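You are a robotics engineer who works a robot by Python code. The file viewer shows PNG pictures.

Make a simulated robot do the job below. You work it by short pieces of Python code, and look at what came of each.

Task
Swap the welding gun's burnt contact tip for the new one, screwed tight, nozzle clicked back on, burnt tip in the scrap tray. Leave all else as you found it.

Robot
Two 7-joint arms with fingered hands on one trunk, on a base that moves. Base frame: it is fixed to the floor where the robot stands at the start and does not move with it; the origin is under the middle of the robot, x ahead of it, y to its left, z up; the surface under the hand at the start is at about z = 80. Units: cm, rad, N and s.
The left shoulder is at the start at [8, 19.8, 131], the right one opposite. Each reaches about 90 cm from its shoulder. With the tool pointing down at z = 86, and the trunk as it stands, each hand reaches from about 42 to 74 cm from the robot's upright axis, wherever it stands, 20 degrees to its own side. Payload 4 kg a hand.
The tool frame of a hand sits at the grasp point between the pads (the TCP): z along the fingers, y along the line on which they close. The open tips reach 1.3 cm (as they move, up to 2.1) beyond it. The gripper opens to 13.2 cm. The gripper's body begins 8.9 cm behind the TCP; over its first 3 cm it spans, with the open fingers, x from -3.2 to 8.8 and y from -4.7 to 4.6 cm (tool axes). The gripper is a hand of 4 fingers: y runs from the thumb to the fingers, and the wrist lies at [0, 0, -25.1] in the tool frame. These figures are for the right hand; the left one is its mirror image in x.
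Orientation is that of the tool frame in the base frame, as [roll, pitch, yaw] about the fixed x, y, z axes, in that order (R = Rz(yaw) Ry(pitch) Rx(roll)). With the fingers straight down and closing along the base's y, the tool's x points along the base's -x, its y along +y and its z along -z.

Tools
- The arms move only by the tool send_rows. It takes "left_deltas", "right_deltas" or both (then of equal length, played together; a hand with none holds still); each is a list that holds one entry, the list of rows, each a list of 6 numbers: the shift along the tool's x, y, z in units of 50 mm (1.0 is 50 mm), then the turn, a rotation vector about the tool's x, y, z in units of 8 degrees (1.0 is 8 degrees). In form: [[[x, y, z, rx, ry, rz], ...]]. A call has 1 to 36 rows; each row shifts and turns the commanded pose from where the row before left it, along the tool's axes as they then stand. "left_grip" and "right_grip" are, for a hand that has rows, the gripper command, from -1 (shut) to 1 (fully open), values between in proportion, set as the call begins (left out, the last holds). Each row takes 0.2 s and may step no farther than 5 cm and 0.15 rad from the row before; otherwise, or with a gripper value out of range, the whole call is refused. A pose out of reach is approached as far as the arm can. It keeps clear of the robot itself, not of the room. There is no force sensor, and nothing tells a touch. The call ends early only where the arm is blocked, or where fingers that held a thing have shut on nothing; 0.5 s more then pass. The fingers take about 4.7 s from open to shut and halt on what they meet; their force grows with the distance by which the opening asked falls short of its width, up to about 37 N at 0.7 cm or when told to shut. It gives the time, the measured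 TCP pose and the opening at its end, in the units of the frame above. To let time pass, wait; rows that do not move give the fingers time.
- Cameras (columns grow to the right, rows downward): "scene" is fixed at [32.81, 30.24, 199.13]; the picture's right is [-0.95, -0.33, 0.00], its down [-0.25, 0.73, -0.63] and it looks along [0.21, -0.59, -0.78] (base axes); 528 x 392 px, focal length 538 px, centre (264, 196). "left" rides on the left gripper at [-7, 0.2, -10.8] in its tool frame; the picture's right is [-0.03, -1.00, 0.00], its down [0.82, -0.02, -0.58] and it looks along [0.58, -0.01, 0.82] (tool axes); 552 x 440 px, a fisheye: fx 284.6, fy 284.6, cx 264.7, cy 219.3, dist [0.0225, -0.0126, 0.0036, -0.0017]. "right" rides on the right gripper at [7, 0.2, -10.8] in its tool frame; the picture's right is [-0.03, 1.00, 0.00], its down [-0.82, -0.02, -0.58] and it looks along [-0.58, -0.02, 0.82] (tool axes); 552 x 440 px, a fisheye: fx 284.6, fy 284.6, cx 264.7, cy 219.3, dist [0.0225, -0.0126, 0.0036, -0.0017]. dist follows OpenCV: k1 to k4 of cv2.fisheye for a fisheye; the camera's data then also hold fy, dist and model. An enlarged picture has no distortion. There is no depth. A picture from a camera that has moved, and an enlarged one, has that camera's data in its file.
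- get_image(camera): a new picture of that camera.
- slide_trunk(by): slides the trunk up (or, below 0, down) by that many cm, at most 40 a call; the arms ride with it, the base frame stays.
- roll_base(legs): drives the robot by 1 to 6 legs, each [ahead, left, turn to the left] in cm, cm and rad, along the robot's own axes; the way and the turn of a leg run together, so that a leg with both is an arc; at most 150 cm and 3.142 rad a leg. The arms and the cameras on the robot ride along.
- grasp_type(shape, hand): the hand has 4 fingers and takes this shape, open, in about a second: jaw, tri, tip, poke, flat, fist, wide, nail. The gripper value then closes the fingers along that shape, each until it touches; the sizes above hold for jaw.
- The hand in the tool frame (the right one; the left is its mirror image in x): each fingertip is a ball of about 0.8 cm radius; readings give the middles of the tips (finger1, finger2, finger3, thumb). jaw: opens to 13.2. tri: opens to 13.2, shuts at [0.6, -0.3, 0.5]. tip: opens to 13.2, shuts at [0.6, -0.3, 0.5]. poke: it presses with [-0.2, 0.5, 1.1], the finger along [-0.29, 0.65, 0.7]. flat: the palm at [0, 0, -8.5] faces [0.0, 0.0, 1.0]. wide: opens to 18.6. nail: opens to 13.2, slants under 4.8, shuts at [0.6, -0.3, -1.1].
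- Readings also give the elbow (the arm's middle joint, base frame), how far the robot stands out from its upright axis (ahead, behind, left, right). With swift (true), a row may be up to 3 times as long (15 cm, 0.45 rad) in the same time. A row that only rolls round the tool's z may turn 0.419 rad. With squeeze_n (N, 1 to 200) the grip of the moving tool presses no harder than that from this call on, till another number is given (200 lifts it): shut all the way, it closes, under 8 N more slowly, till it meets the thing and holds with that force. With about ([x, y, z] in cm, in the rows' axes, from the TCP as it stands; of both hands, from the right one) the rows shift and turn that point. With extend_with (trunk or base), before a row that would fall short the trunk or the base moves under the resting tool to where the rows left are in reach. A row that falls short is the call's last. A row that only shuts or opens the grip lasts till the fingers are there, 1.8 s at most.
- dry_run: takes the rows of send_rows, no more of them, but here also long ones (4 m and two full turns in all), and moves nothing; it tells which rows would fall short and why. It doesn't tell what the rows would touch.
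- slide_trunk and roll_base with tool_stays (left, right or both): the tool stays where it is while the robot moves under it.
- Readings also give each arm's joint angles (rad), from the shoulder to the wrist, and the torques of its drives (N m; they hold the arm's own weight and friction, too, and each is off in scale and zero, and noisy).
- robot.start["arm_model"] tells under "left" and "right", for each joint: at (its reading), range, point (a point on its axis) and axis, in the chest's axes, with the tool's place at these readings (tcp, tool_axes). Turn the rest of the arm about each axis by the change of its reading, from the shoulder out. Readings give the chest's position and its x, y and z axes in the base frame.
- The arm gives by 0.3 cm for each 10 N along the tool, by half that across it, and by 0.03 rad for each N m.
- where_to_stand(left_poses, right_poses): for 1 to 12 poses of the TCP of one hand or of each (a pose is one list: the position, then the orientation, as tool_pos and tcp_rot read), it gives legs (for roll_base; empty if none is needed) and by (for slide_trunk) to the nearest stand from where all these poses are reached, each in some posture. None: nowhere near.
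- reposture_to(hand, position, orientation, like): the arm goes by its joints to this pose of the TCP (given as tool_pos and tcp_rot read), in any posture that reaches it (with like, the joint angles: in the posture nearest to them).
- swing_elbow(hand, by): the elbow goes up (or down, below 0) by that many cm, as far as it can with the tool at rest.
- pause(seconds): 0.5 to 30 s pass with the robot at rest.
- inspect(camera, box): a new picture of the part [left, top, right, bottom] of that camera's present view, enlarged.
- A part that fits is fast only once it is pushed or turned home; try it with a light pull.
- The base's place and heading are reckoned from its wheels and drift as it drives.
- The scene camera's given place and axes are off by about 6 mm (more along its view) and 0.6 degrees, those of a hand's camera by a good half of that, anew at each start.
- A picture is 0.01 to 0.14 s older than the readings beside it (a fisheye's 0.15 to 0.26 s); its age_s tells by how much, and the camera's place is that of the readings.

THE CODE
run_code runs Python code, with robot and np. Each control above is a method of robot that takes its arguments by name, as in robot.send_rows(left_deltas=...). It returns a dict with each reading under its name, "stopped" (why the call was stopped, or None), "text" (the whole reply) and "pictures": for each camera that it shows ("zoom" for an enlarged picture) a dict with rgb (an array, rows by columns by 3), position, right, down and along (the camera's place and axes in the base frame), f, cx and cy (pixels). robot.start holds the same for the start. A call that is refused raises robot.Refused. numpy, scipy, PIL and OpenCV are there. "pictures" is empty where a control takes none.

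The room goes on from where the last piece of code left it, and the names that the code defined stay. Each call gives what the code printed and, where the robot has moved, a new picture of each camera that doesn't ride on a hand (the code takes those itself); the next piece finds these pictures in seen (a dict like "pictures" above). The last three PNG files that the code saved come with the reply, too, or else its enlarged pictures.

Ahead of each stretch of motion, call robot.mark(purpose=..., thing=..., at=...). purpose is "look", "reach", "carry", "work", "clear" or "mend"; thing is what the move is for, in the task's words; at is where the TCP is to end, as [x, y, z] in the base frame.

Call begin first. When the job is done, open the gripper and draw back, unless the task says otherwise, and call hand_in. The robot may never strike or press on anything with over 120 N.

Request:
begin()

```text
The code runs in /workdir/runs/start0.
time_s: 0.0
left_tool_pos: [38.83, -1.27, 98.62]
left_tcp_rot: [3.141, -0.002, -3.141]
left_finger_gap: 13.18
left_shape: jaw
left_fingertips: [[-1.79, 7.32, 0.5], [1.77, 7.4, 0.48], [1.83, -7.35, 0.5], [-1.85, -7.4, 0.52]]
left_joint angles: [-0.599, -0.515, 1.662, 0.913, 1.855, 2.852, -2.258]
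left_joint torques: [-0.36, 7.92, 11.64, 7.37, -0.02, -0.05, 0.02]
left_elbow: [15.02, 14.97, 112.71]
right_tool_pos: [39.61, -49.73, 98.55]
right_tcp_rot: [3.141, -0.001, 3.141]
right_finger_gap: 13.19
right_shape: jaw
right_fingertips: [[1.77, 7.4, 0.53], [-1.83, 7.43, 0.48], [-1.74, -7.4, 0.5], [1.76, -7.4, 0.46]]
right_joint angles: [0.761, -0.141, 1.403, 0.799, 1.847, 2.861, -0.485]
right_joint torques: [0.16, 11.65, 12.71, 6.12, -0.04, 0.01, -0.12]
right_elbow: [18.55, -29.93, 112.57]
trunk travel left (down, up): [-71.9, 12.1]
robot x, y, heading: [-0.1, 0.08, -0.0]
stands out: [48.3, 27.5, 32.3, 58.1]
chest position: [0.19, -0.11, 130.92]
chest axes: [[1.0, 0.0, -0.0016], [0.0, 1.0, 0.0012], [0.0016, -0.0012, 1.0]]
at 0 s; pictures: scene
```

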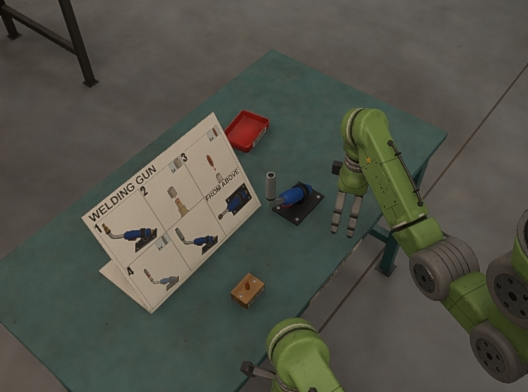

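```python
from PIL import Image
import json
print(robot.start.keys())
print(robot.start['arm_model'])
def save(p,name,scale=1):
    im=Image.fromarray(np.asarray(p['rgb']).astype(np.uint8))
    if scale!=1: im=im.resize((int(im.width*scale),int(im.height*scale)),Image.LANCZOS)
    im.save(name)
r=robot.inspect(camera='scene',box=[70,100,280,320]); save(r['pictures']['zoom'],'a.png'); print(r['text'])
r=robot.inspect(camera='scene',box=[250,160,340,230]); save(r['pictures']['zoom'],'b.png'); zg=r['pictures']['zoom']
r=robot.inspect(camera='scene',box=[215,260,285,315]); save(r['pictures']['zoom'],'c.png'); zb=r['pictures']['zoom']
print({k:v for k,v in zb.items() if k!='rgb'}, zb['rgb'].shape)
```

```text
dict_keys(['stopped', 'text', 'time_s', 'left_tool_pos', 'left_tcp_rot', 'left_finger_gap', 'left_shape', 'left_fingertips', 'left_joint angles', 'left_joint torques', 'left_elbow', 'right_tool_pos', 'right_tcp_rot', 'right_finger_gap', 'right_shape', 'right_fingertips', 'right_joint angles', 'right_joint torques', 'right_elbow', 'trunk travel left (down, up)', 'robot x, y, heading', 'stands out', 'chest position', 'chest axes', 'pictures', 'arm_model'])
{'left': {'at': [-0.59935, -0.5154, 1.66155, 0.91351, 1.85511, 2.85169, -2.25758], 'range': [[-1.8675, 1.8675], [-1.15192, 2.16421], [-0.45379, 1.65806], [0.03491, 2.56563], [-2.86234, 2.86234], [-2.86234, 2.86234], [-3.00197, 3.00197]], 'point': [[7.78, 19.93, 10.01], [7.8, 19.91, 0.0], [0.98, 24.57, -14.63], [14.85, 15.09, -18.23], [23.36, 9.28, -16.81], [38.47, -1.04, -7.03], [38.49, -1.06, -14.03]], 'axis': [[-0.0016, 0.0012, 1.0], [-0.5641, -0.8257, 0.0001], [-0.5641, -0.8257, 0.0001], [-0.5641, -0.8257, 0.0001], [-0.7283, 0.4974, -0.4713], [-0.5507, 0.6704, 0.4973], [-0.0025, 0.0022, 1.0]], 'slides': [False, False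, False, False, False, False, False], 'tcp': [38.54, -1.1, -32.16], 'tool_axes': [[-1.0, -0.0005, -0.0025], [-0.0005, 1.0, -0.0022], [0.0025, -0.0022, -1.0]]}, 'right': {'at': [0.76079, -0.1412, 1.40359, 0.79866, 1.84656, 2.86059, -0.4852], 'range': [[-1.8675, 1.8675], [-1.15192, 2.16421], [-0.45379, 1.65806], [0.03491, 2.56563], [-2.86234, 2.86234], [-2.86234, 2.86234], [-3.00197, 3.00197]], 'point': [[7.78, -19.58, 10.06], [7.8, -19.59, 0.05], [6.11, -17.98, -16.58], [18.49, -29.77, -18.21], [25.96, -36.88, -16.77], [39.2, -49.49, -6.97], [39.22, -49.5, -13.97]], 'axis': [[0.0016, -0.0012, -1.0], [-0.6895, -0.7243, -0.0002], [-0.6895, -0.7243, -0.0002], [-0.6895, -0.7243, -0.0002], [0.6382, -0.6077, 0.4726], [0.7671, -0.4046, -0.4979], [0.0022, -0.0015, -1.0]], 'slides': [False, False, False, False, False, False, False], 'tcp': [39.25, -49.53, -32.1], 'tool_axes': [[-1.0, 0.0, -0.0021], [0.0, 1.0, -0.0015], [0.0022, -0.0015, -1.0]]}}
1.78 times; it has an f, cx and cy of its own
{'position': array([ 32.81,  30.24, 199.13]), 'right': array([-0.9452, -0.3265,  0.    ]), 'down': array([-0.2537,  0.7344, -0.6295]), 'along': array([ 0.2056, -0.595 , -0.777 ]), 'f': 3838.1, 'cx': 363.8, 'cy': -456.1, 'age_s': 0.096} (392, 528, 3)
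at 0 s; pictures: a.png, b.png, c.png
```

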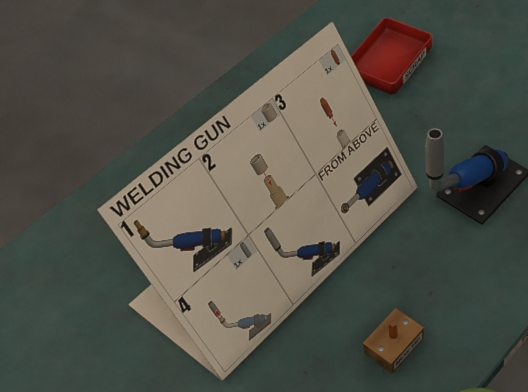

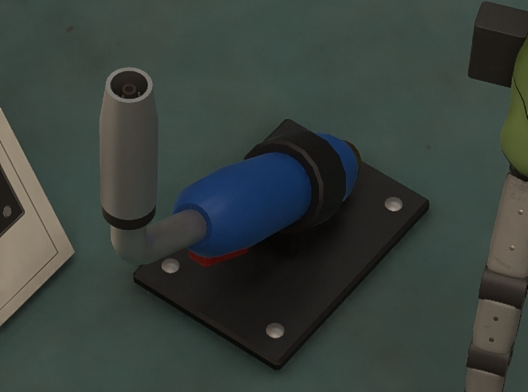

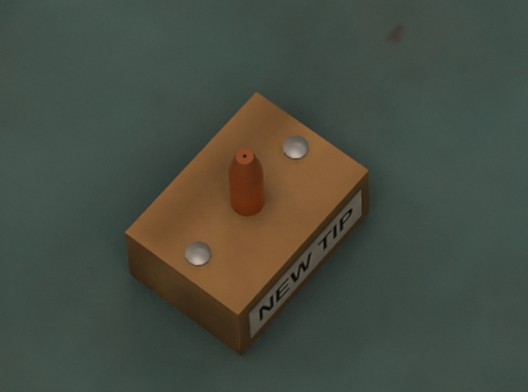

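```python
r=robot.inspect(camera='scene',box=[85,190,175,260]); save(r['pictures']['zoom'],'a.png',2)
r=robot.inspect(camera='scene',box=[135,120,255,225]); save(r['pictures']['zoom'],'b.png',2)
r=robot.inspect(camera='scene',box=[115,210,235,310]); save(r['pictures']['zoom'],'c.png',2)
```

```text
at 0 s; pictures: a.png, b.png, c.png
```

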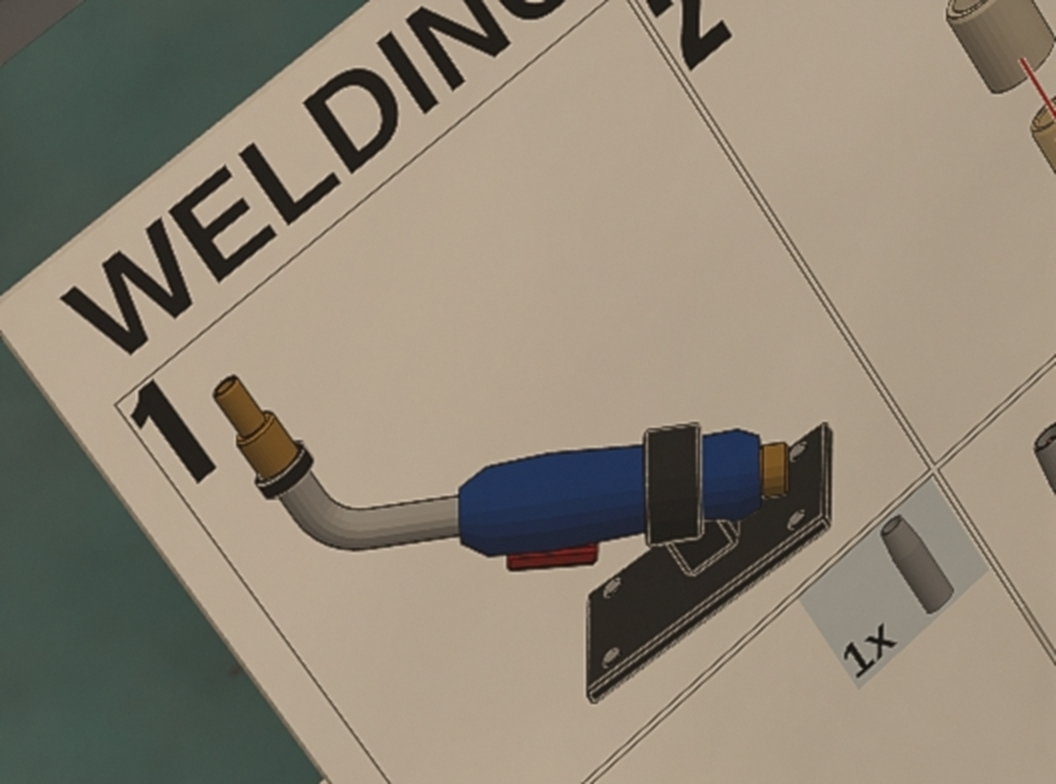

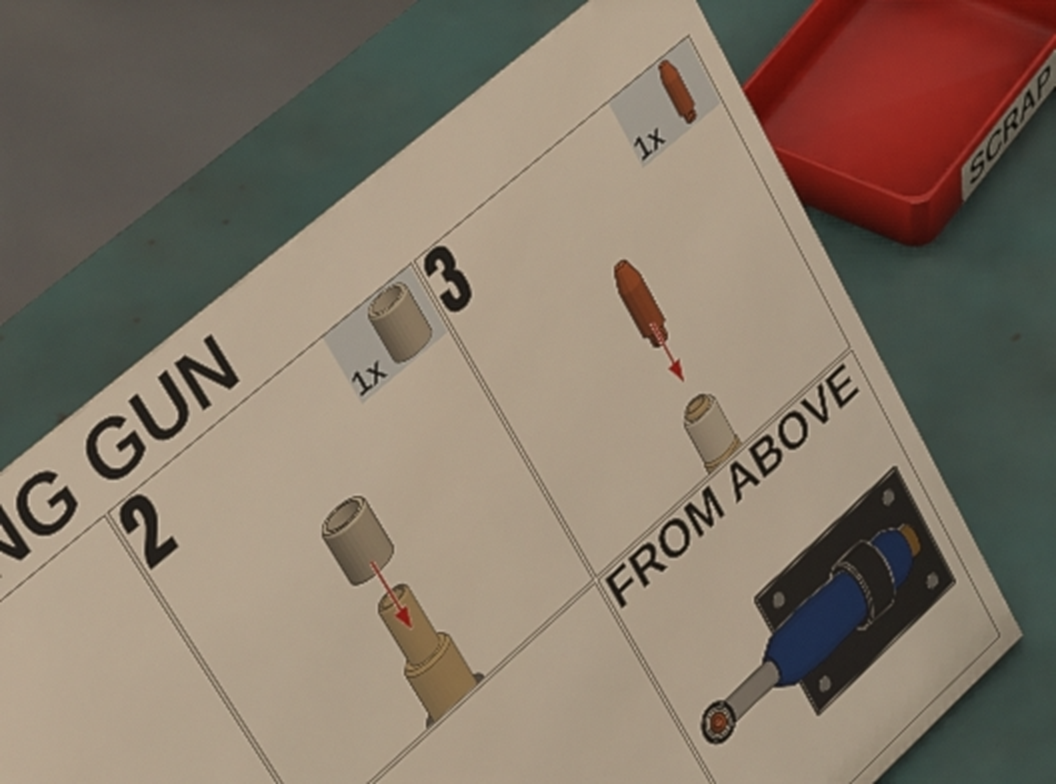

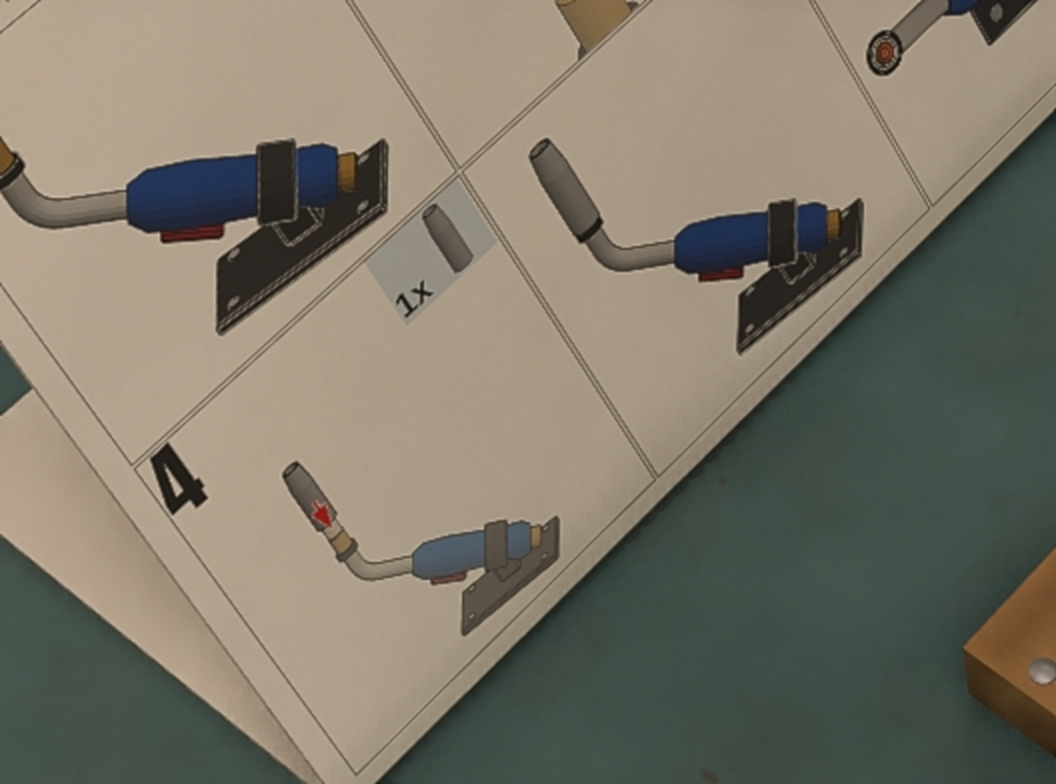

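```python
rl=robot.get_image(camera='left'); pl=rl['pictures']['left']; save(pl,'a.png',2)
rr=robot.get_image(camera='right'); pr=rr['pictures']['right']; save(pr,'b.png',2)
print({k:v for k,v in pl.items() if k!='rgb'})
print({k:v for k,v in pr.items() if k!='rgb'})
rs=robot.get_image(camera='scene'); ps=rs['pictures']['scene']; save(ps,'c.png',2)
print(rr['text'])
```

```text
{'position': array([ 45.97,  -1.11, 109.44]), 'right': array([ 2.640e-02, -9.997e-01, -8.000e-04]), 'down': array([-0.8153, -0.022 ,  0.5786]), 'along': array([-0.5784, -0.0146, -0.8157]), 'f': 284.6, 'cx': 264.7, 'cy': 219.3, 'fy': 284.6, 'dist': array([ 0.0225, -0.0126,  0.0036, -0.0017]), 'model': 'fisheye', 'age_s': 0.245}
{'position': array([ 32.58, -49.62, 109.4 ]), 'right': array([0.0239, 0.9997, 0.0016]), 'down': array([ 0.817 , -0.0204,  0.5763]), 'along': array([ 0.5762, -0.0125, -0.8172]), 'f': 284.6, 'cx': 264.7, 'cy': 219.3, 'fy': 284.6, 'dist': array([ 0.0225, -0.0126,  0.0036, -0.0017]), 'model': 'fisheye', 'age_s': 0.201}
taken
at 0 s; pictures: a.png, b.png, c.png
```

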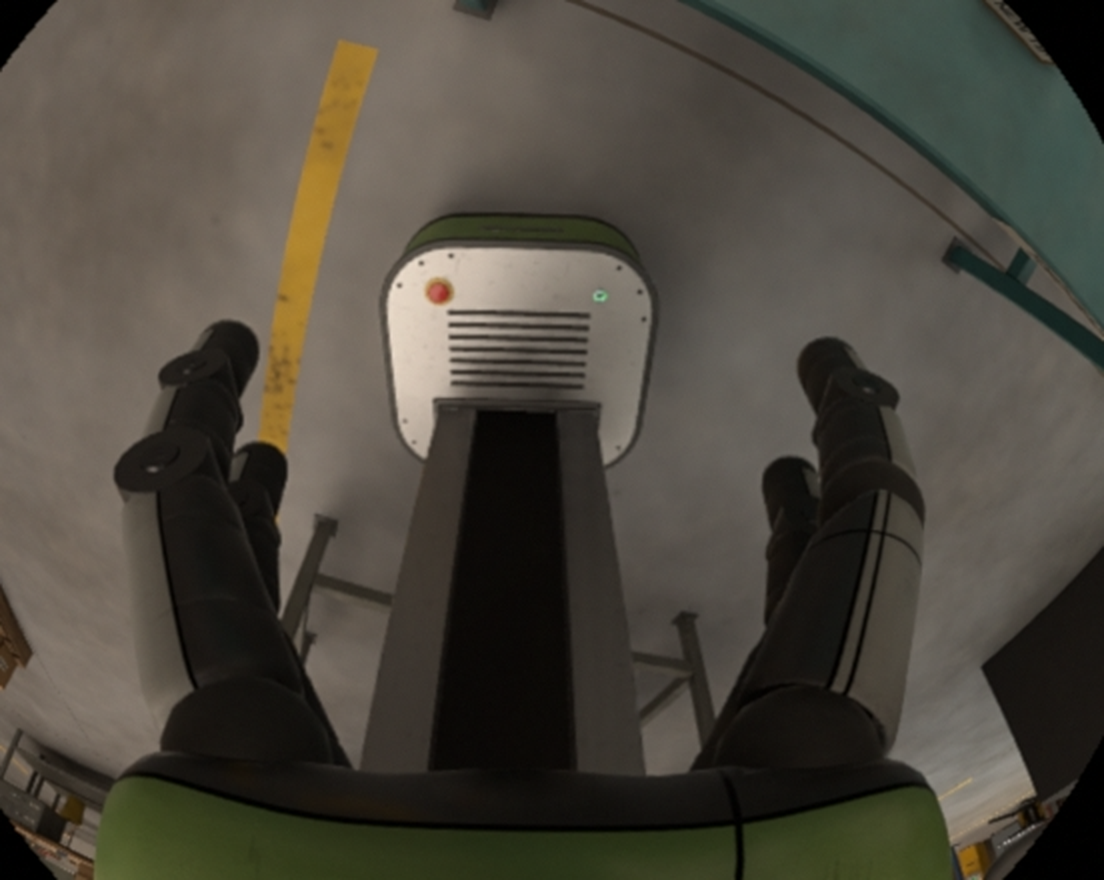

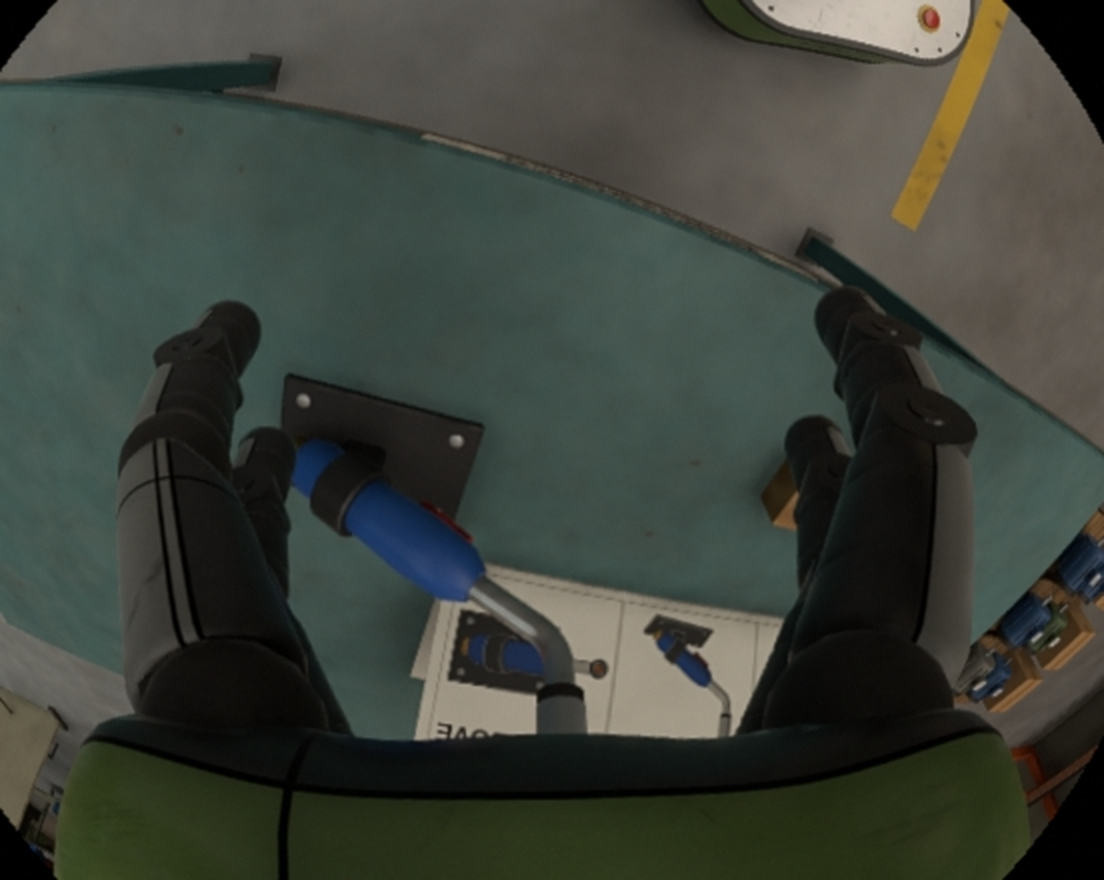

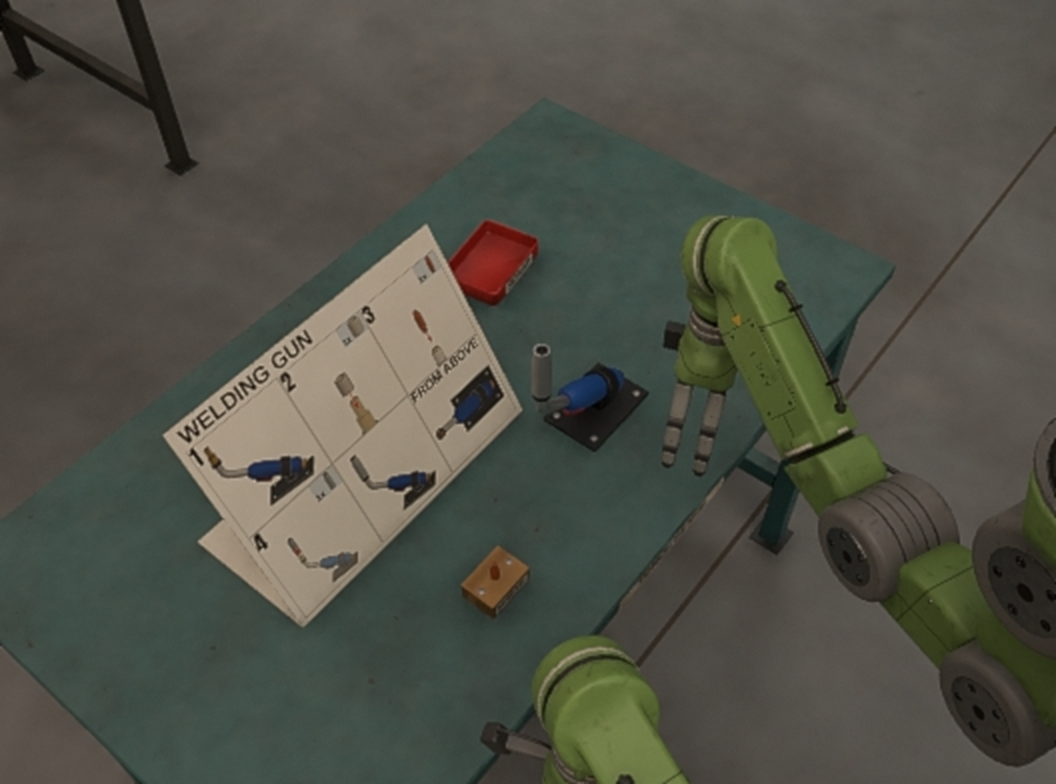

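```python
import cv2
from scipy.spatial.transform import Rotation as Rot
from scipy.optimize import least_squares
np.set_printoptions(precision=3,suppress=True,linewidth=150)
def camR(p): return np.array([p['right'],p['down'],p['along']]).T
def ray(p,u,v):
    if p.get('model')=='fisheye':
        K=np.array([[p['f'],0,p['cx']],[0,p['fy'],p['cy']],[0,0,1]])
        q=cv2.fisheye.undistortPoints(np.array([[[u,v]]],float),K,np.array(p['dist'],float))[0,0]
        d=np.array([q[0],q[1],1])
    else: d=np.array([(u-p['cx'])/p['f'],(v-p['cy'])/p.get('fy',p['f']),1])
    d=camR(p)@d
    return np.array(p['position'],float),d/np.linalg.norm(d)
def proj(p,X):
    X=np.atleast_2d(np.array(X,float)); c=(X-p['position'])@camR(p)
    if p.get('model')=='fisheye':
        r=np.hypot(c[:,0],c[:,1]); th=np.arctan2(r,c[:,2]); k=p['dist']
        td=th*(1+k[0]*th**2+k[1]*th**4+k[2]*th**6+k[3]*th**8)
        s=td/np.maximum(r,1e-9)
        o=np.stack([p['cx']+p['f']*c[:,0]*s,p['cy']+p['fy']*c[:,1]*s],1)
    else: o=np.stack([p['cx']+p['f']*c[:,0]/c[:,2],p['cy']+p.get('fy',p['f'])*c[:,1]/c[:,2]],1)
    return o if len(o)>1 else o[0]
def onz(p,u,v,z):
    o,d=ray(p,u,v); return o+d*(z-o[2])/d[2]
def tri(*rays):
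    A=np.zeros((3,3));b=np.zeros(3)
    for o,d in rays:
        M=np.eye(3)-np.outer(d,d);A+=M;b+=M@o
    X=np.linalg.solve(A,b)
    return X,[round(float(np.linalg.norm(np.cross(X-o,d))),3) for o,d in rays]
def zoom(cam,box,name=None,s=2):
    p=robot.inspect(camera=cam,box=[int(round(b)) for b in box])['pictures']['zoom']
    if name: save(p,name,s)
    return p
zr=zoom('right',[130,175,310,375],'a.png')
print({k:v for k,v in zr.items() if k!='rgb'}, zr['rgb'].shape)
zn=zoom('scene',[250,165,310,215],'b.png')
zt=zoom('scene',[205,100,290,160],'c.png')
```

```text
{'position': array([ 32.58, -49.62, 109.4 ]), 'right': array([0.024, 1.   , 0.002]), 'down': array([ 0.817, -0.02 ,  0.576]), 'along': array([ 0.576, -0.013, -0.817]), 'f': 666.2, 'cx': 406.8, 'cy': 112.3, 'age_s': 0.201} (552, 552, 3)
at 0 s; pictures: a.png, b.png, c.png
```

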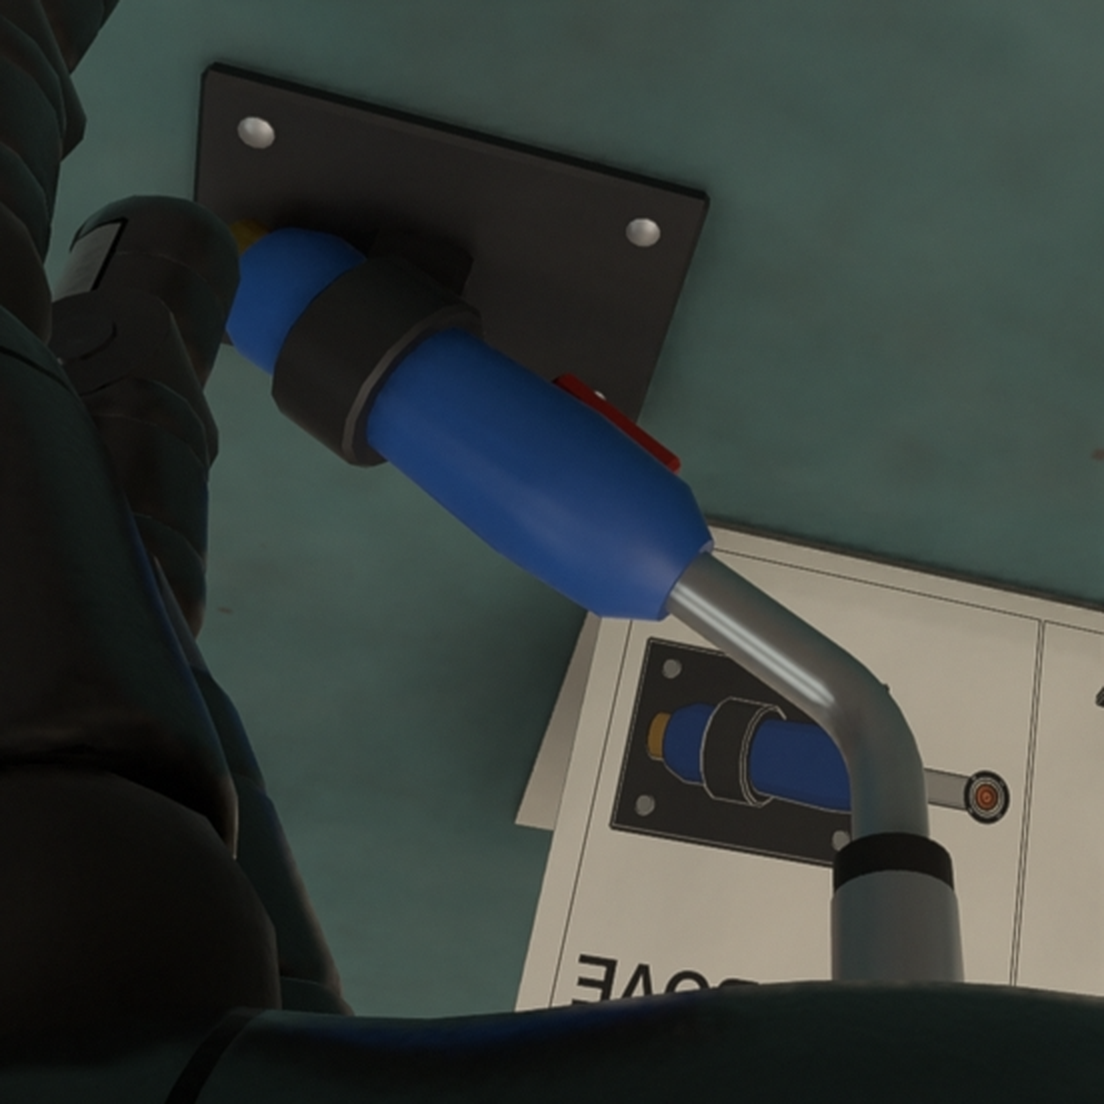

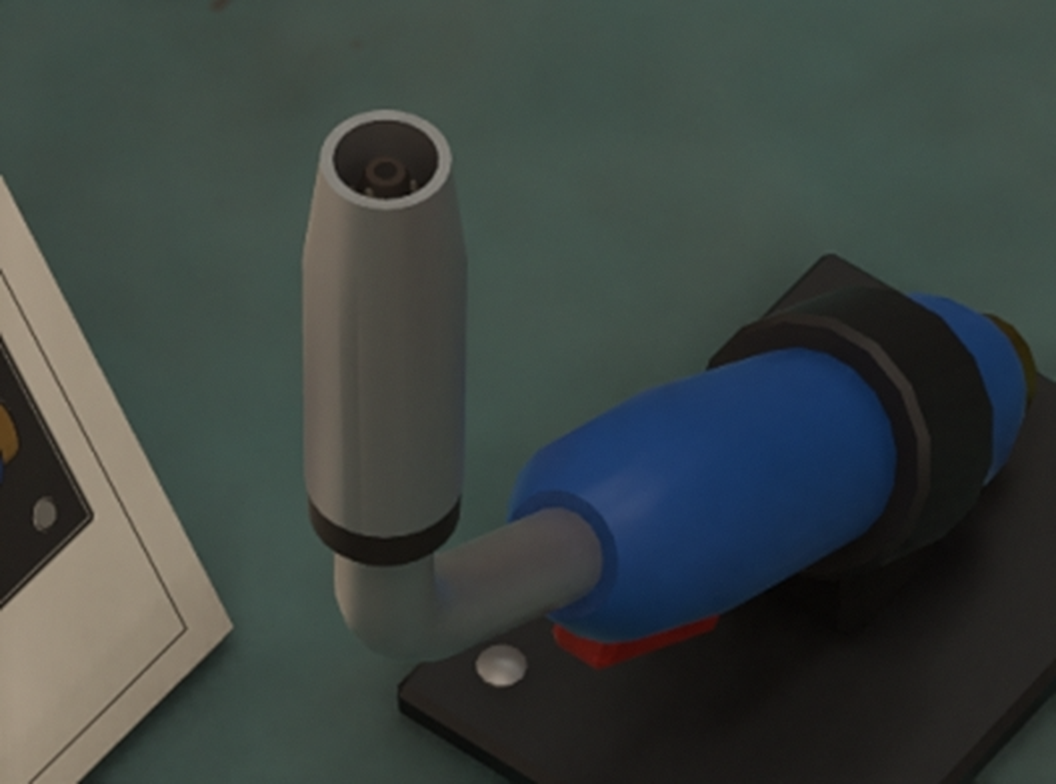

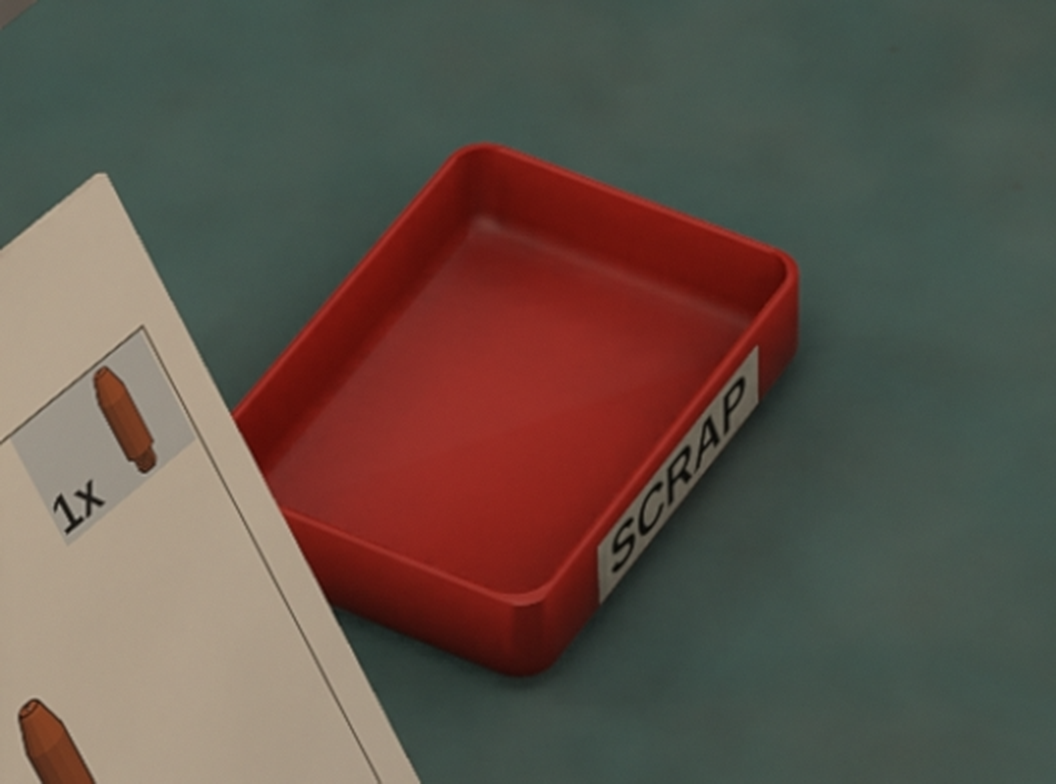

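```python
# plate screws: scene zg: (394,204) , (275,330); right zr (2x): (256,132), (643,232)
for a,b in [((394,204),(128,66)),((275,330),(321.5,116))]:
    print(tri(ray(zg,*a),ray(zr,*b)))
# plate corners
print(tri(ray(zg,277,364),ray(zr,709/2,197/2)))
print(tri(ray(zg,430,204),ray(zr,209/2,67/2)))
# collar top centre (nozzle bottom): scene zn (2x): x=384, y~485 ; right: (894,  ~895)
print('collar',tri(ray(zn,384/2,482/2),ray(zr,895/2,897/2)))
C,_=tri(ray(zn,384/2,482/2),ray(zr,895/2,897/2))
o,d=ray(zn,386/2,160/2)
for z in np.arange(100,112,1): print(z,onz(zn,386/2,160/2,z))
print('dia',162/2/zn['f']*((C-zn['position'])@zn['along']), 125/2/zr['f']*((C-zr['position'])@zr['along']))
print('block corners',[onz(zb,*q,80) for q in [(242,355),(129,274),(368,213)]])
for z in (82,83,84,85,86,87): print(z,onz(zb,240,313,z),onz(zb,247,203,z),onz(zb,245,156,z))
print('tray',[onz(zt,q[0]/2,q[1]/2,83) for q in [(470,135),(808,258),(540,612)]], onz(zt,525/2,678/2,80))
print('sign',[onz(ps,q[0]/2,q[1]/2,80) for q in [(522,411),(303,627),(198,543)]])
print('table',[onz(ps,q[0]/2,q[1]/2,80) for q in [(545,98),(895,265),(480,775),(0,640),(0,520)]])
for z in (100,105,110,115): print(z,onz(ps,427/2,225/2,z),onz(ps,163/2,435/2,z))
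```

```text
(array([ 49.181, -63.739,  82.03 ]), [0.434, 0.434])
(array([ 52.553, -54.643,  81.753]), [0.364, 0.364])
(array([ 51.861, -52.952,  81.371]), [0.442, 0.442])
(array([ 47.494, -64.459,  81.86 ]), [0.442, 0.442])
collar (array([ 58.337, -48.894,  96.019]), [0.382, 0.382])
100 [ 59.574 -52.41  100.   ]
101 [ 59.304 -51.576 101.   ]
102 [ 59.034 -50.742 102.   ]
103 [ 58.764 -49.908 103.   ]
104 [ 58.494 -49.075 104.   ]
105 [ 58.224 -48.241 105.   ]
106 [ 57.954 -47.407 106.   ]
107 [ 57.684 -46.573 107.   ]
108 [ 57.414 -45.74  108.   ]
109 [ 57.144 -44.906 109.   ]
110 [ 56.874 -44.072 110.   ]
111 [ 56.604 -43.238 111.   ]
dia 2.541146705833495 2.4173105606470497
block corners [array([ 56.633, -25.977,  80.   ]), array([ 61.394, -27.592,  80.   ]), array([ 54.351, -32.544,  80.   ])]
82 [ 56.835 -26.475  82.   ] [ 58.059 -30.495  82.   ] [ 58.762 -32.207  82.   ]
83 [ 56.63  -25.991  83.   ] [ 57.844 -29.977  83.   ] [ 58.54  -31.673  83.   ]
84 [ 56.425 -25.506  84.   ] [ 57.628 -29.458  84.   ] [ 58.318 -31.14   84.   ]
85 [ 56.22  -25.022  85.   ] [ 57.412 -28.939  85.   ] [ 58.097 -30.607  85.   ]
86 [ 56.015 -24.538  86.   ] [ 57.197 -28.421  86.   ] [ 57.875 -30.074  86.   ]
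87 [ 55.81  -24.054  87.   ] [ 56.981 -27.902  87.   ] [ 57.654 -29.541  87.   ]
tray [array([ 81.554, -90.14 ,  83.   ]), array([ 71.875, -88.619,  83.   ]), array([ 74.008, -74.753,  83.   ])] [ 74.648 -75.238  80.   ]
sign [array([ 64.008, -57.467,  80.   ]), array([ 78.112, -17.517,  80.   ]), array([ 96.095, -23.73 ,  80.   ])]
table [array([  83.98, -127.37,   80.  ]), array([  18.135, -104.162,   80.   ]), array([51.558, -7.763, 80.   ]), array([111.704,  -4.108,  80.   ]), array([122.154, -18.38 ,  80.   ])]
100 [ 81.483 -68.725 100.   ] [ 96.554 -25.993 100.   ]
105 [ 79.028 -63.733 105.   ] [ 93.339 -23.157 105.   ]
110 [ 76.573 -58.741 110.   ] [ 90.124 -20.321 110.   ]
115 [ 74.118 -53.75  115.   ] [ 86.909 -17.484 115.   ]
at 0 s; pictures: none, as the robot has not moved
```

```python
AM=robot.start['arm_model']
def fk(h,q,full=False):
    m=AM[h]; R=np.eye(3); t=np.zeros(3); pts=[]
    for i in range(7):
        a=np.array(m['axis'][i]);a=a/np.linalg.norm(a);p=np.array(m['point'][i])
        pts.append(R@p+t)
        Ri=Rot.from_rotvec(a*(q[i]-m['at'][i])).as_matrix()
        t=R@(p-Ri@p)+t; R=R@Ri
    P=R@np.array(m['tcp'])+t; T=R@np.array(m['tool_axes']).T
    return (P,T,np.array(pts)) if full else (P,T)
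def ik(h,P,T,q0=None):
    m=AM[h]; rg=np.array(m['range']); q0=np.clip(m['at'] if q0 is None else q0,rg[:,0]+1e-3,rg[:,1]-1e-3)
    def f(q):
        p,t=fk(h,q); return np.r_[p-P,20*Rot.from_matrix(t.T@T).as_rotvec(),0.02*(q-q0)]
    s=least_squares(f,q0,bounds=(rg[:,0],rg[:,1])); return s.x,float(np.linalg.norm(s.fun[:6]))
def Rz(a): return Rot.from_euler('z',a).as_matrix()
def Rdown(yaw): return Rz(yaw)@np.diag([-1.,1,-1])
def Rside(az,pitch=0):  # left hand, fingers along azimuth az, tool x down (camera on top)
    z=np.array([np.cos(az)*np.cos(pitch),np.sin(az)*np.cos(pitch),-np.sin(pitch)]); y=np.array([-np.sin(az),np.cos(az),0]); x=np.cross(y,z)
    return np.array([x,y,z]).T
print(Rside(0))
hd=-0.333; n_=np.array([np.cos(hd),np.sin(hd),0]); t_=np.array([-np.sin(hd),np.cos(hd),0])
def test(n0,t0,zc,hd2=hd):
    B=n0*n_+t0*t_+[0,0,zc]; Rb=Rz(hd2); print('stand',B)
    for nm,h,P,T in [('gun','right',[58.3,-48.9,101.5],Rdown(hd)),('gunup','right',[58.3,-48.9,108],Rdown(hd)),('block','right',[57.7,-29.8,85.5],Rdown(hd)),
        ('tray','right',[77,-82,86],Rot.from_rotvec(-0.5*t_).as_matrix()@Rdown(hd)),
        ('noz','left',[58.3,-48.9,99],Rside(hd-0.9)),('nozup','left',[58.3,-48.9,109],Rside(hd-0.9)),('park','left',58*n_+10*t_+[0,0,108],Rside(hd-0.9))]:
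        q,e=ik(h,Rb.T@(np.array(P)-B),Rb.T@T); print('  ',nm,q,round(e,2))
test(25,-30,141); test(25,-30,137); test(22,-30,137); test(22,-34,137)
zf=zoom('scene',[320,190,380,245],'a.png')
```

```text
[[-0. -0.  1.]
 [ 0.  1.  0.]
 [-1.  0. -0.]]
stand [ 13.82  -36.524 141.   ]
   gun [-0.531  0.061  0.757  1.242  1.847  2.862  0.805] 0.0
   gunup [-0.53  -0.075  1.297  0.839  1.847  2.862  0.805] 0.0
   block [-0.909  0.382  0.44   0.669  2.581  1.8    1.917] 0.0
   tray [ 0.033  0.863 -0.211  0.676  2.862  0.97   1.3  ] 0.71
   noz [ 0.117 -0.878  1.337  0.61   2.216 -1.285 -0.214] 0.0
   nozup [ 0.117 -1.152  1.516  0.965  2.05  -1.215  0.054] 0.0
   park [ 0.918  0.046 -0.089  2.566  2.862  2.644 -3.002] 24.06
stand [ 13.82  -36.524 137.   ]
   gun [-0.53  -0.044  1.118  0.986  1.847  2.862  0.805] 0.0
   gunup [-0.53  -0.08   1.535  0.606  1.847  2.862  0.805] 0.0
   block [-0.908  0.33   0.527  0.758  2.496  1.974  1.831] 0.0
   tray [0.049 0.646 0.166 0.655 2.862 1.136 1.202] 0.0
   noz [ 0.117 -1.026  1.506  0.656  2.174 -1.262 -0.147] 0.0
   nozup [ 0.116 -1.152  1.424  1.22   1.946 -1.196  0.237] 0.0
   park [ 0.968  0.104 -0.023  2.566  2.862  2.793 -3.002] 23.27
stand [ 10.985 -35.543 137.   ]
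   gun [-0.498  0.114  0.955  0.992  1.847  2.862  0.773] 0.0
   gunup [-0.498  0.076  1.379  0.605  1.847  2.862  0.773] 0.0
   block [-0.864  0.44   0.455  0.677  2.526  1.914  1.817] 0.0
   tray [ 0.032  0.992 -0.211  0.564  2.862  0.983  1.293] 0.7
   noz [ 0.103 -0.893  1.482  0.569  2.162 -1.241 -0.134] 0.0
   nozup [ 0.103 -1.142  1.658  0.901  1.991 -1.186  0.145] 0.0
   park [ 0.916  0.182 -0.106  2.566  2.862  2.76  -3.002] 22.43
stand [  9.678 -39.324 137.   ]
   gun [-0.57   0.245  0.8    1.016  1.847  2.862  0.845] 0.0
   gunup [-0.57   0.197  1.242  0.622  1.847  2.862  0.844] 0.0
   block [-0.91   0.663  0.28   0.54   2.586  1.79   1.923] 0.0
   tray [-0.027  1.021 -0.211  0.501  2.862  0.946  1.364] 0.23
   noz [ 0.254 -0.869  1.527  0.478  2.157 -1.413 -0.065] 0.0
   nozup [ 0.254 -1.107  1.658  0.871  2.022 -1.369  0.226] 0.0
   park [ 0.987  0.293 -0.212  2.544  2.862  2.764 -3.002] 23.39
at 0 s; pictures: a.png
```

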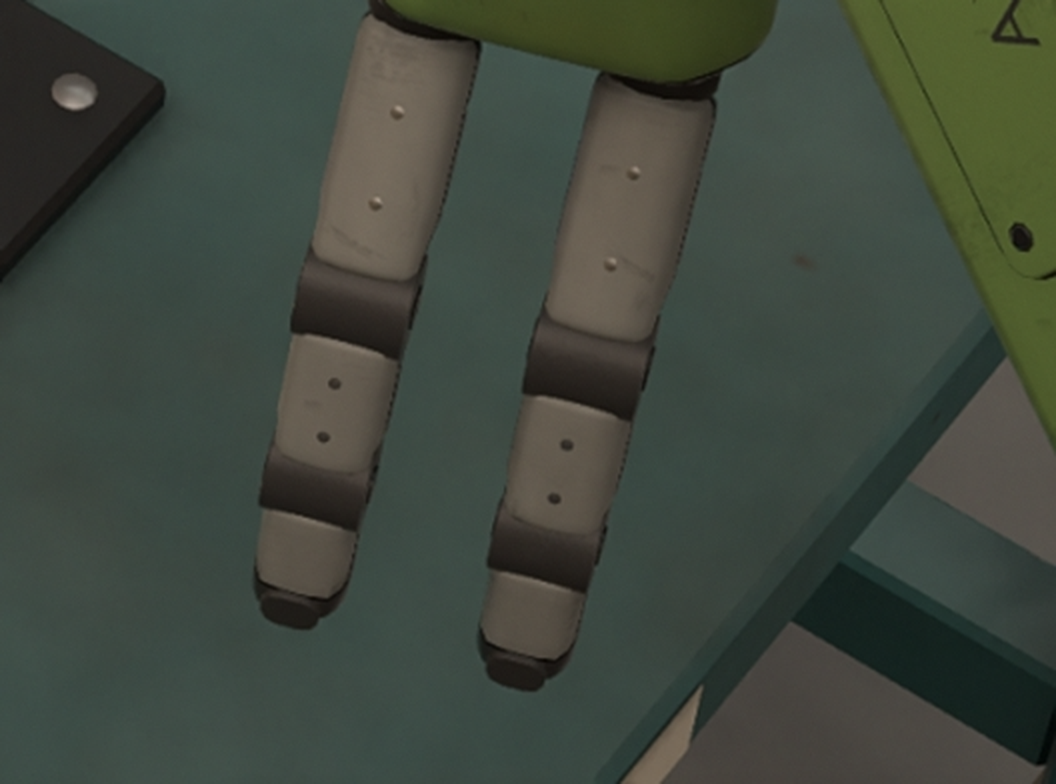

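```python
from scipy.spatial.transform import Slerp
def simpath(h,B,Rb,poses,q0,n=10):
    q=np.array(q0); P0,T0=fk(h,q)
    for P,T in poses:
        P1=Rb.T@(np.array(P)-B); T1=Rb.T@T; sl=Slerp([0,1],Rot.from_matrix([T0,T1]))
        for s in np.linspace(0,1,n+1)[1:]:
            q,e=ik(h,P0+(P1-P0)*s,sl(s).as_matrix(),q)
            if abs(s-0.5)<1e-6 or s==1 or e>0.3: print('   ',round(s,2),q,round(e,2))
            if e>0.3: return q
        P0,T0=P1,T1
    return q
B=24*n_-30*t_+[0,0,137]; Rb=Rz(hd)
G=np.array([58.3,-48.9,99.])
for az in (-0.4,-0.7,-1.0,-1.3):
    T=Rside(hd+az); print('az',az)
    simpath('left',B,Rb,[(G-10*T[:,2]+[0,0,4],T),(G,T),(G+[0,0,10],T),(58*n_+10*t_+[0,0,106],T)],AM['left']['at'])
    print('  other branch')
    q,e=ik('left',Rb.T@(G-10*T[:,2]+[0,0,4]-B),Rb.T@T,[0.117,-0.878,1.337,0.61,2.216,-1.285,-0.214]); print('   ',q,e)
    simpath('left',B,Rb,[(G,T),(G+[0,0,10],T),(58*n_+10*t_+[0,0,106],T)],q)
```

```text
az -0.4
    0.5 [-0.739 -0.858  0.797  2.169  2.319  1.657 -1.557] 0.0
    1.0 [-0.455 -0.765 -0.091  2.276  0.305  0.184  1.177] 0.0
    0.5 [-0.433 -0.601 -0.081  2.145  0.267  0.128  1.241] 0.0
    1.0 [-0.423 -0.439 -0.084  1.999  0.219  0.111  1.297] 0.0
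    0.5 [-0.423 -0.837  0.611  1.764  0.632  0.045  0.917] 0.0
    1.0 [-0.424 -1.152  1.091  1.612  0.896  0.034  0.658] 0.0
    0.5 [ 0.87  -0.884  0.505  2.005  1.992 -1.51   0.498] 0.0
    1.0 [ 1.471 -0.42   0.576  1.545  2.506 -2.381  1.032] 0.0
  other branch
    [-0.37  -0.706 -0.207  2.337  2.862 -0.174 -1.208] 0.40474706946034444
    0.5 [-0.385 -0.535 -0.212  2.215  2.862 -0.119 -1.234] 0.18
    0.9 [-0.39  -0.406 -0.212  2.1    2.862 -0.101 -1.243] 0.33
az -0.7
    0.5 [-0.442 -0.874  0.761  2.213  2.724  1.555 -1.87 ] 0.0
    0.6 [-0.377 -0.596  0.122  2.566  2.862  1.366 -1.918] 0.61
  other branch
    [ 0.425 -1.152  0.933  1.576  2.047 -1.34   0.142] 6.866550219711001e-05
    0.5 [ 0.146 -1.016  0.899  1.471  2.027 -1.012 -0.014] 0.0
    1.0 [-0.042 -0.85   0.852  1.349  2.051 -0.8   -0.139] 0.0
    0.5 [-0.042 -0.972  0.994  1.442  1.907 -0.773  0.029] 0.0
    1.0 [-0.043 -1.089  1.138  1.52   1.768 -0.764  0.198] 0.0
    0.5 [ 0.921 -1.016  1.173  1.381  2.22  -1.983  0.619] 0.0
    1.0 [ 1.382 -0.497  1.592  0.202  2.715 -2.862  0.984] 0.0
az -1.0
    0.5 [-0.191 -0.322  0.063  2.566  2.862  1.93  -2.276] 0.5
  other branch
    [ 0.554 -1.107  1.61   0.729  2.179 -1.888  0.266] 3.501413190738357e-05
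    0.5 [ 0.348 -1.011  1.53   0.684  2.138 -1.629  0.113] 0.0
    1.0 [ 0.159 -0.873  1.438  0.614  2.137 -1.41  -0.02 ] 0.0
    0.5 [ 0.159 -1.021  1.585  0.723  2.086 -1.39   0.089] 0.0
    1.0 [ 0.159 -1.13   1.658  0.891  2.025 -1.375  0.225] 0.0
    0.5 [ 0.871 -0.93   1.657  0.653  2.402 -2.374  0.693] 0.0
    0.8 [ 1.14  -0.565  1.658  0.208  2.701 -2.862  0.981] 1.54
az -1.3
    0.5 [-0.046 -0.056 -0.117  2.566  2.862  2.282 -2.586] 1.78
  other branch
    [ 0.513 -0.584  1.491  0.362  2.313 -2.264  0.508] 6.112220413878364e-05
    0.5 [ 0.368 -0.576  1.421  0.389  2.222 -2.043  0.347] 0.0
    1.0 [ 0.218 -0.525  1.337  0.382  2.171 -1.841  0.206] 0.0
    0.5 [ 0.217 -0.656  1.502  0.465  2.163 -1.838  0.322] 0.0
    1.0 [ 0.217 -0.763  1.644  0.544  2.157 -1.837  0.435] 0.0
    0.5 [ 0.781 -0.554  1.658  0.221  2.731 -2.862  1.019] 0.08
    0.6 [ 0.863 -0.519  1.658  0.17   2.7   -2.862  0.988] 2.18
at 0 s; pictures: none, as the robot has not moved
```

```python
def tiltR(az,a): return Rot.from_rotvec(-a*np.array([-np.sin(az),np.cos(az),0])).as_matrix()
for B in ([8.4,-43,138],[8.4,-43,141],[10,-44,139]):
    B=np.array(B,float); print(B)
    for nm,h,P,T in [('gun','right',[58.3,-48.9,101.5],Rdown(0)),('gunup','right',[58.3,-48.9,108],Rdown(0)),('block','right',[57.7,-29.8,85.5],Rdown(0)),('blockup','right',[57.7,-29.8,105],Rdown(0)),
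        ('tray','right',[76.5,-82,85],tiltR(-0.3,0.35)@Rdown(0)),
        ('noz','left',[58.3,-48.9,99],Rdown(0)),('nozup','left',[58.3,-48.9,110],Rdown(0)),('park','left',[56,-8,110],Rdown(0))]:
        q,e=ik(h,(np.array(P)-B),T); print('  ',nm,q,round(e,2))
def pose6(P,T): return list(map(float,P))+list(map(float,Rot.from_matrix(T).as_euler('xyz')))
r=robot.where_to_stand(left_poses=[pose6([58.3,-48.9,99],Rdown(0)),pose6([58.3,-48.9,110],Rdown(0)),pose6([56,-8,110],Rdown(0))],
  right_poses=[pose6([58.3,-48.9,101.5],Rdown(0)),pose6([58.3,-48.9,108],Rdown(0)),pose6([57.7,-29.8,85.5],Rdown(0)),pose6([76.5,-82,85],tiltR(-0.3,0.35)@Rdown(0))])
print(r['text'])
z=zoom('scene',[280,120,528,392],'a.png')
z=zoom('right',[0,0,552,200],'b.png')
z=zoom('left',[150,0,552,260],'c.png')
```

```text
[  8.4 -43.  138. ]
   gun [-0.315 -0.031  1.044  1.047  1.847  2.862  0.59 ] 0.0
   gunup [-0.315 -0.091  1.485  0.665  1.847  2.862  0.589] 0.0
   block [-0.67   0.442  0.446  0.653  2.547  1.871  1.644] 0.0
   blockup [-0.669  0.47   0.646  0.944  1.847  2.862  0.944] 0.0
   tray [0.313 0.613 0.291 0.512 2.799 1.257 0.908] 0.0
   noz [-0.55   0.147  1.005  0.739  2.211  2.428 -1.951] 0.0
   nozup [-0.55   0.22   1.288  0.543  1.876  2.829 -2.287] 0.0
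   park [ 0.35  -0.207  1.658  0.597  2.01   2.672 -3.002] 2.05
[  8.4 -43.  141. ]
   gun [-0.315  0.054  0.764  1.241  1.847  2.862  0.59 ] 0.0
   gunup [-0.315 -0.082  1.302  0.839  1.847  2.862  0.589] 0.0
   block [-0.67   0.498  0.36   0.587  2.609  1.737  1.706] 0.0
   blockup [-0.669  0.45   0.598  0.953  2.022  2.668  1.119] 0.0
   tray [0.313 0.735 0.123 0.435 2.848 1.107 0.956] 0.0
   noz [-0.55   0.141  0.951  0.734  2.295  2.309 -1.868] 0.0
   nozup [-0.55   0.192  1.19   0.643  1.956  2.741 -2.206] 0.0
   park [ 0.359 -0.238  1.658  0.57   2.057  2.62  -3.002] 0.42
[ 10. -44. 139.]
   gun [-0.348 -0.077  1.025  1.112  1.847  2.862  0.623] 0.0
   gunup [-0.348 -0.162  1.49   0.732  1.847  2.862  0.623] 0.0
   block [-0.704  0.419  0.448  0.658  2.558  1.848  1.689] 0.0
   blockup [-0.703  0.444  0.623  0.993  1.847  2.862  0.978] 0.0
   tray [0.304 0.493 0.377 0.566 2.787 1.281 0.909] 0.0
   noz [-0.55   0.046  1.055  0.79   2.21   2.429 -1.952] 0.0
   nozup [-0.55   0.101  1.366  0.585  1.873  2.832 -2.29 ] 0.0
   park [ 0.382 -0.306  1.658  0.7    2.033  2.642 -3.002] 2.34
legs: None
by: None
at 0 s; pictures: scene, a.png, b.png, c.png
```

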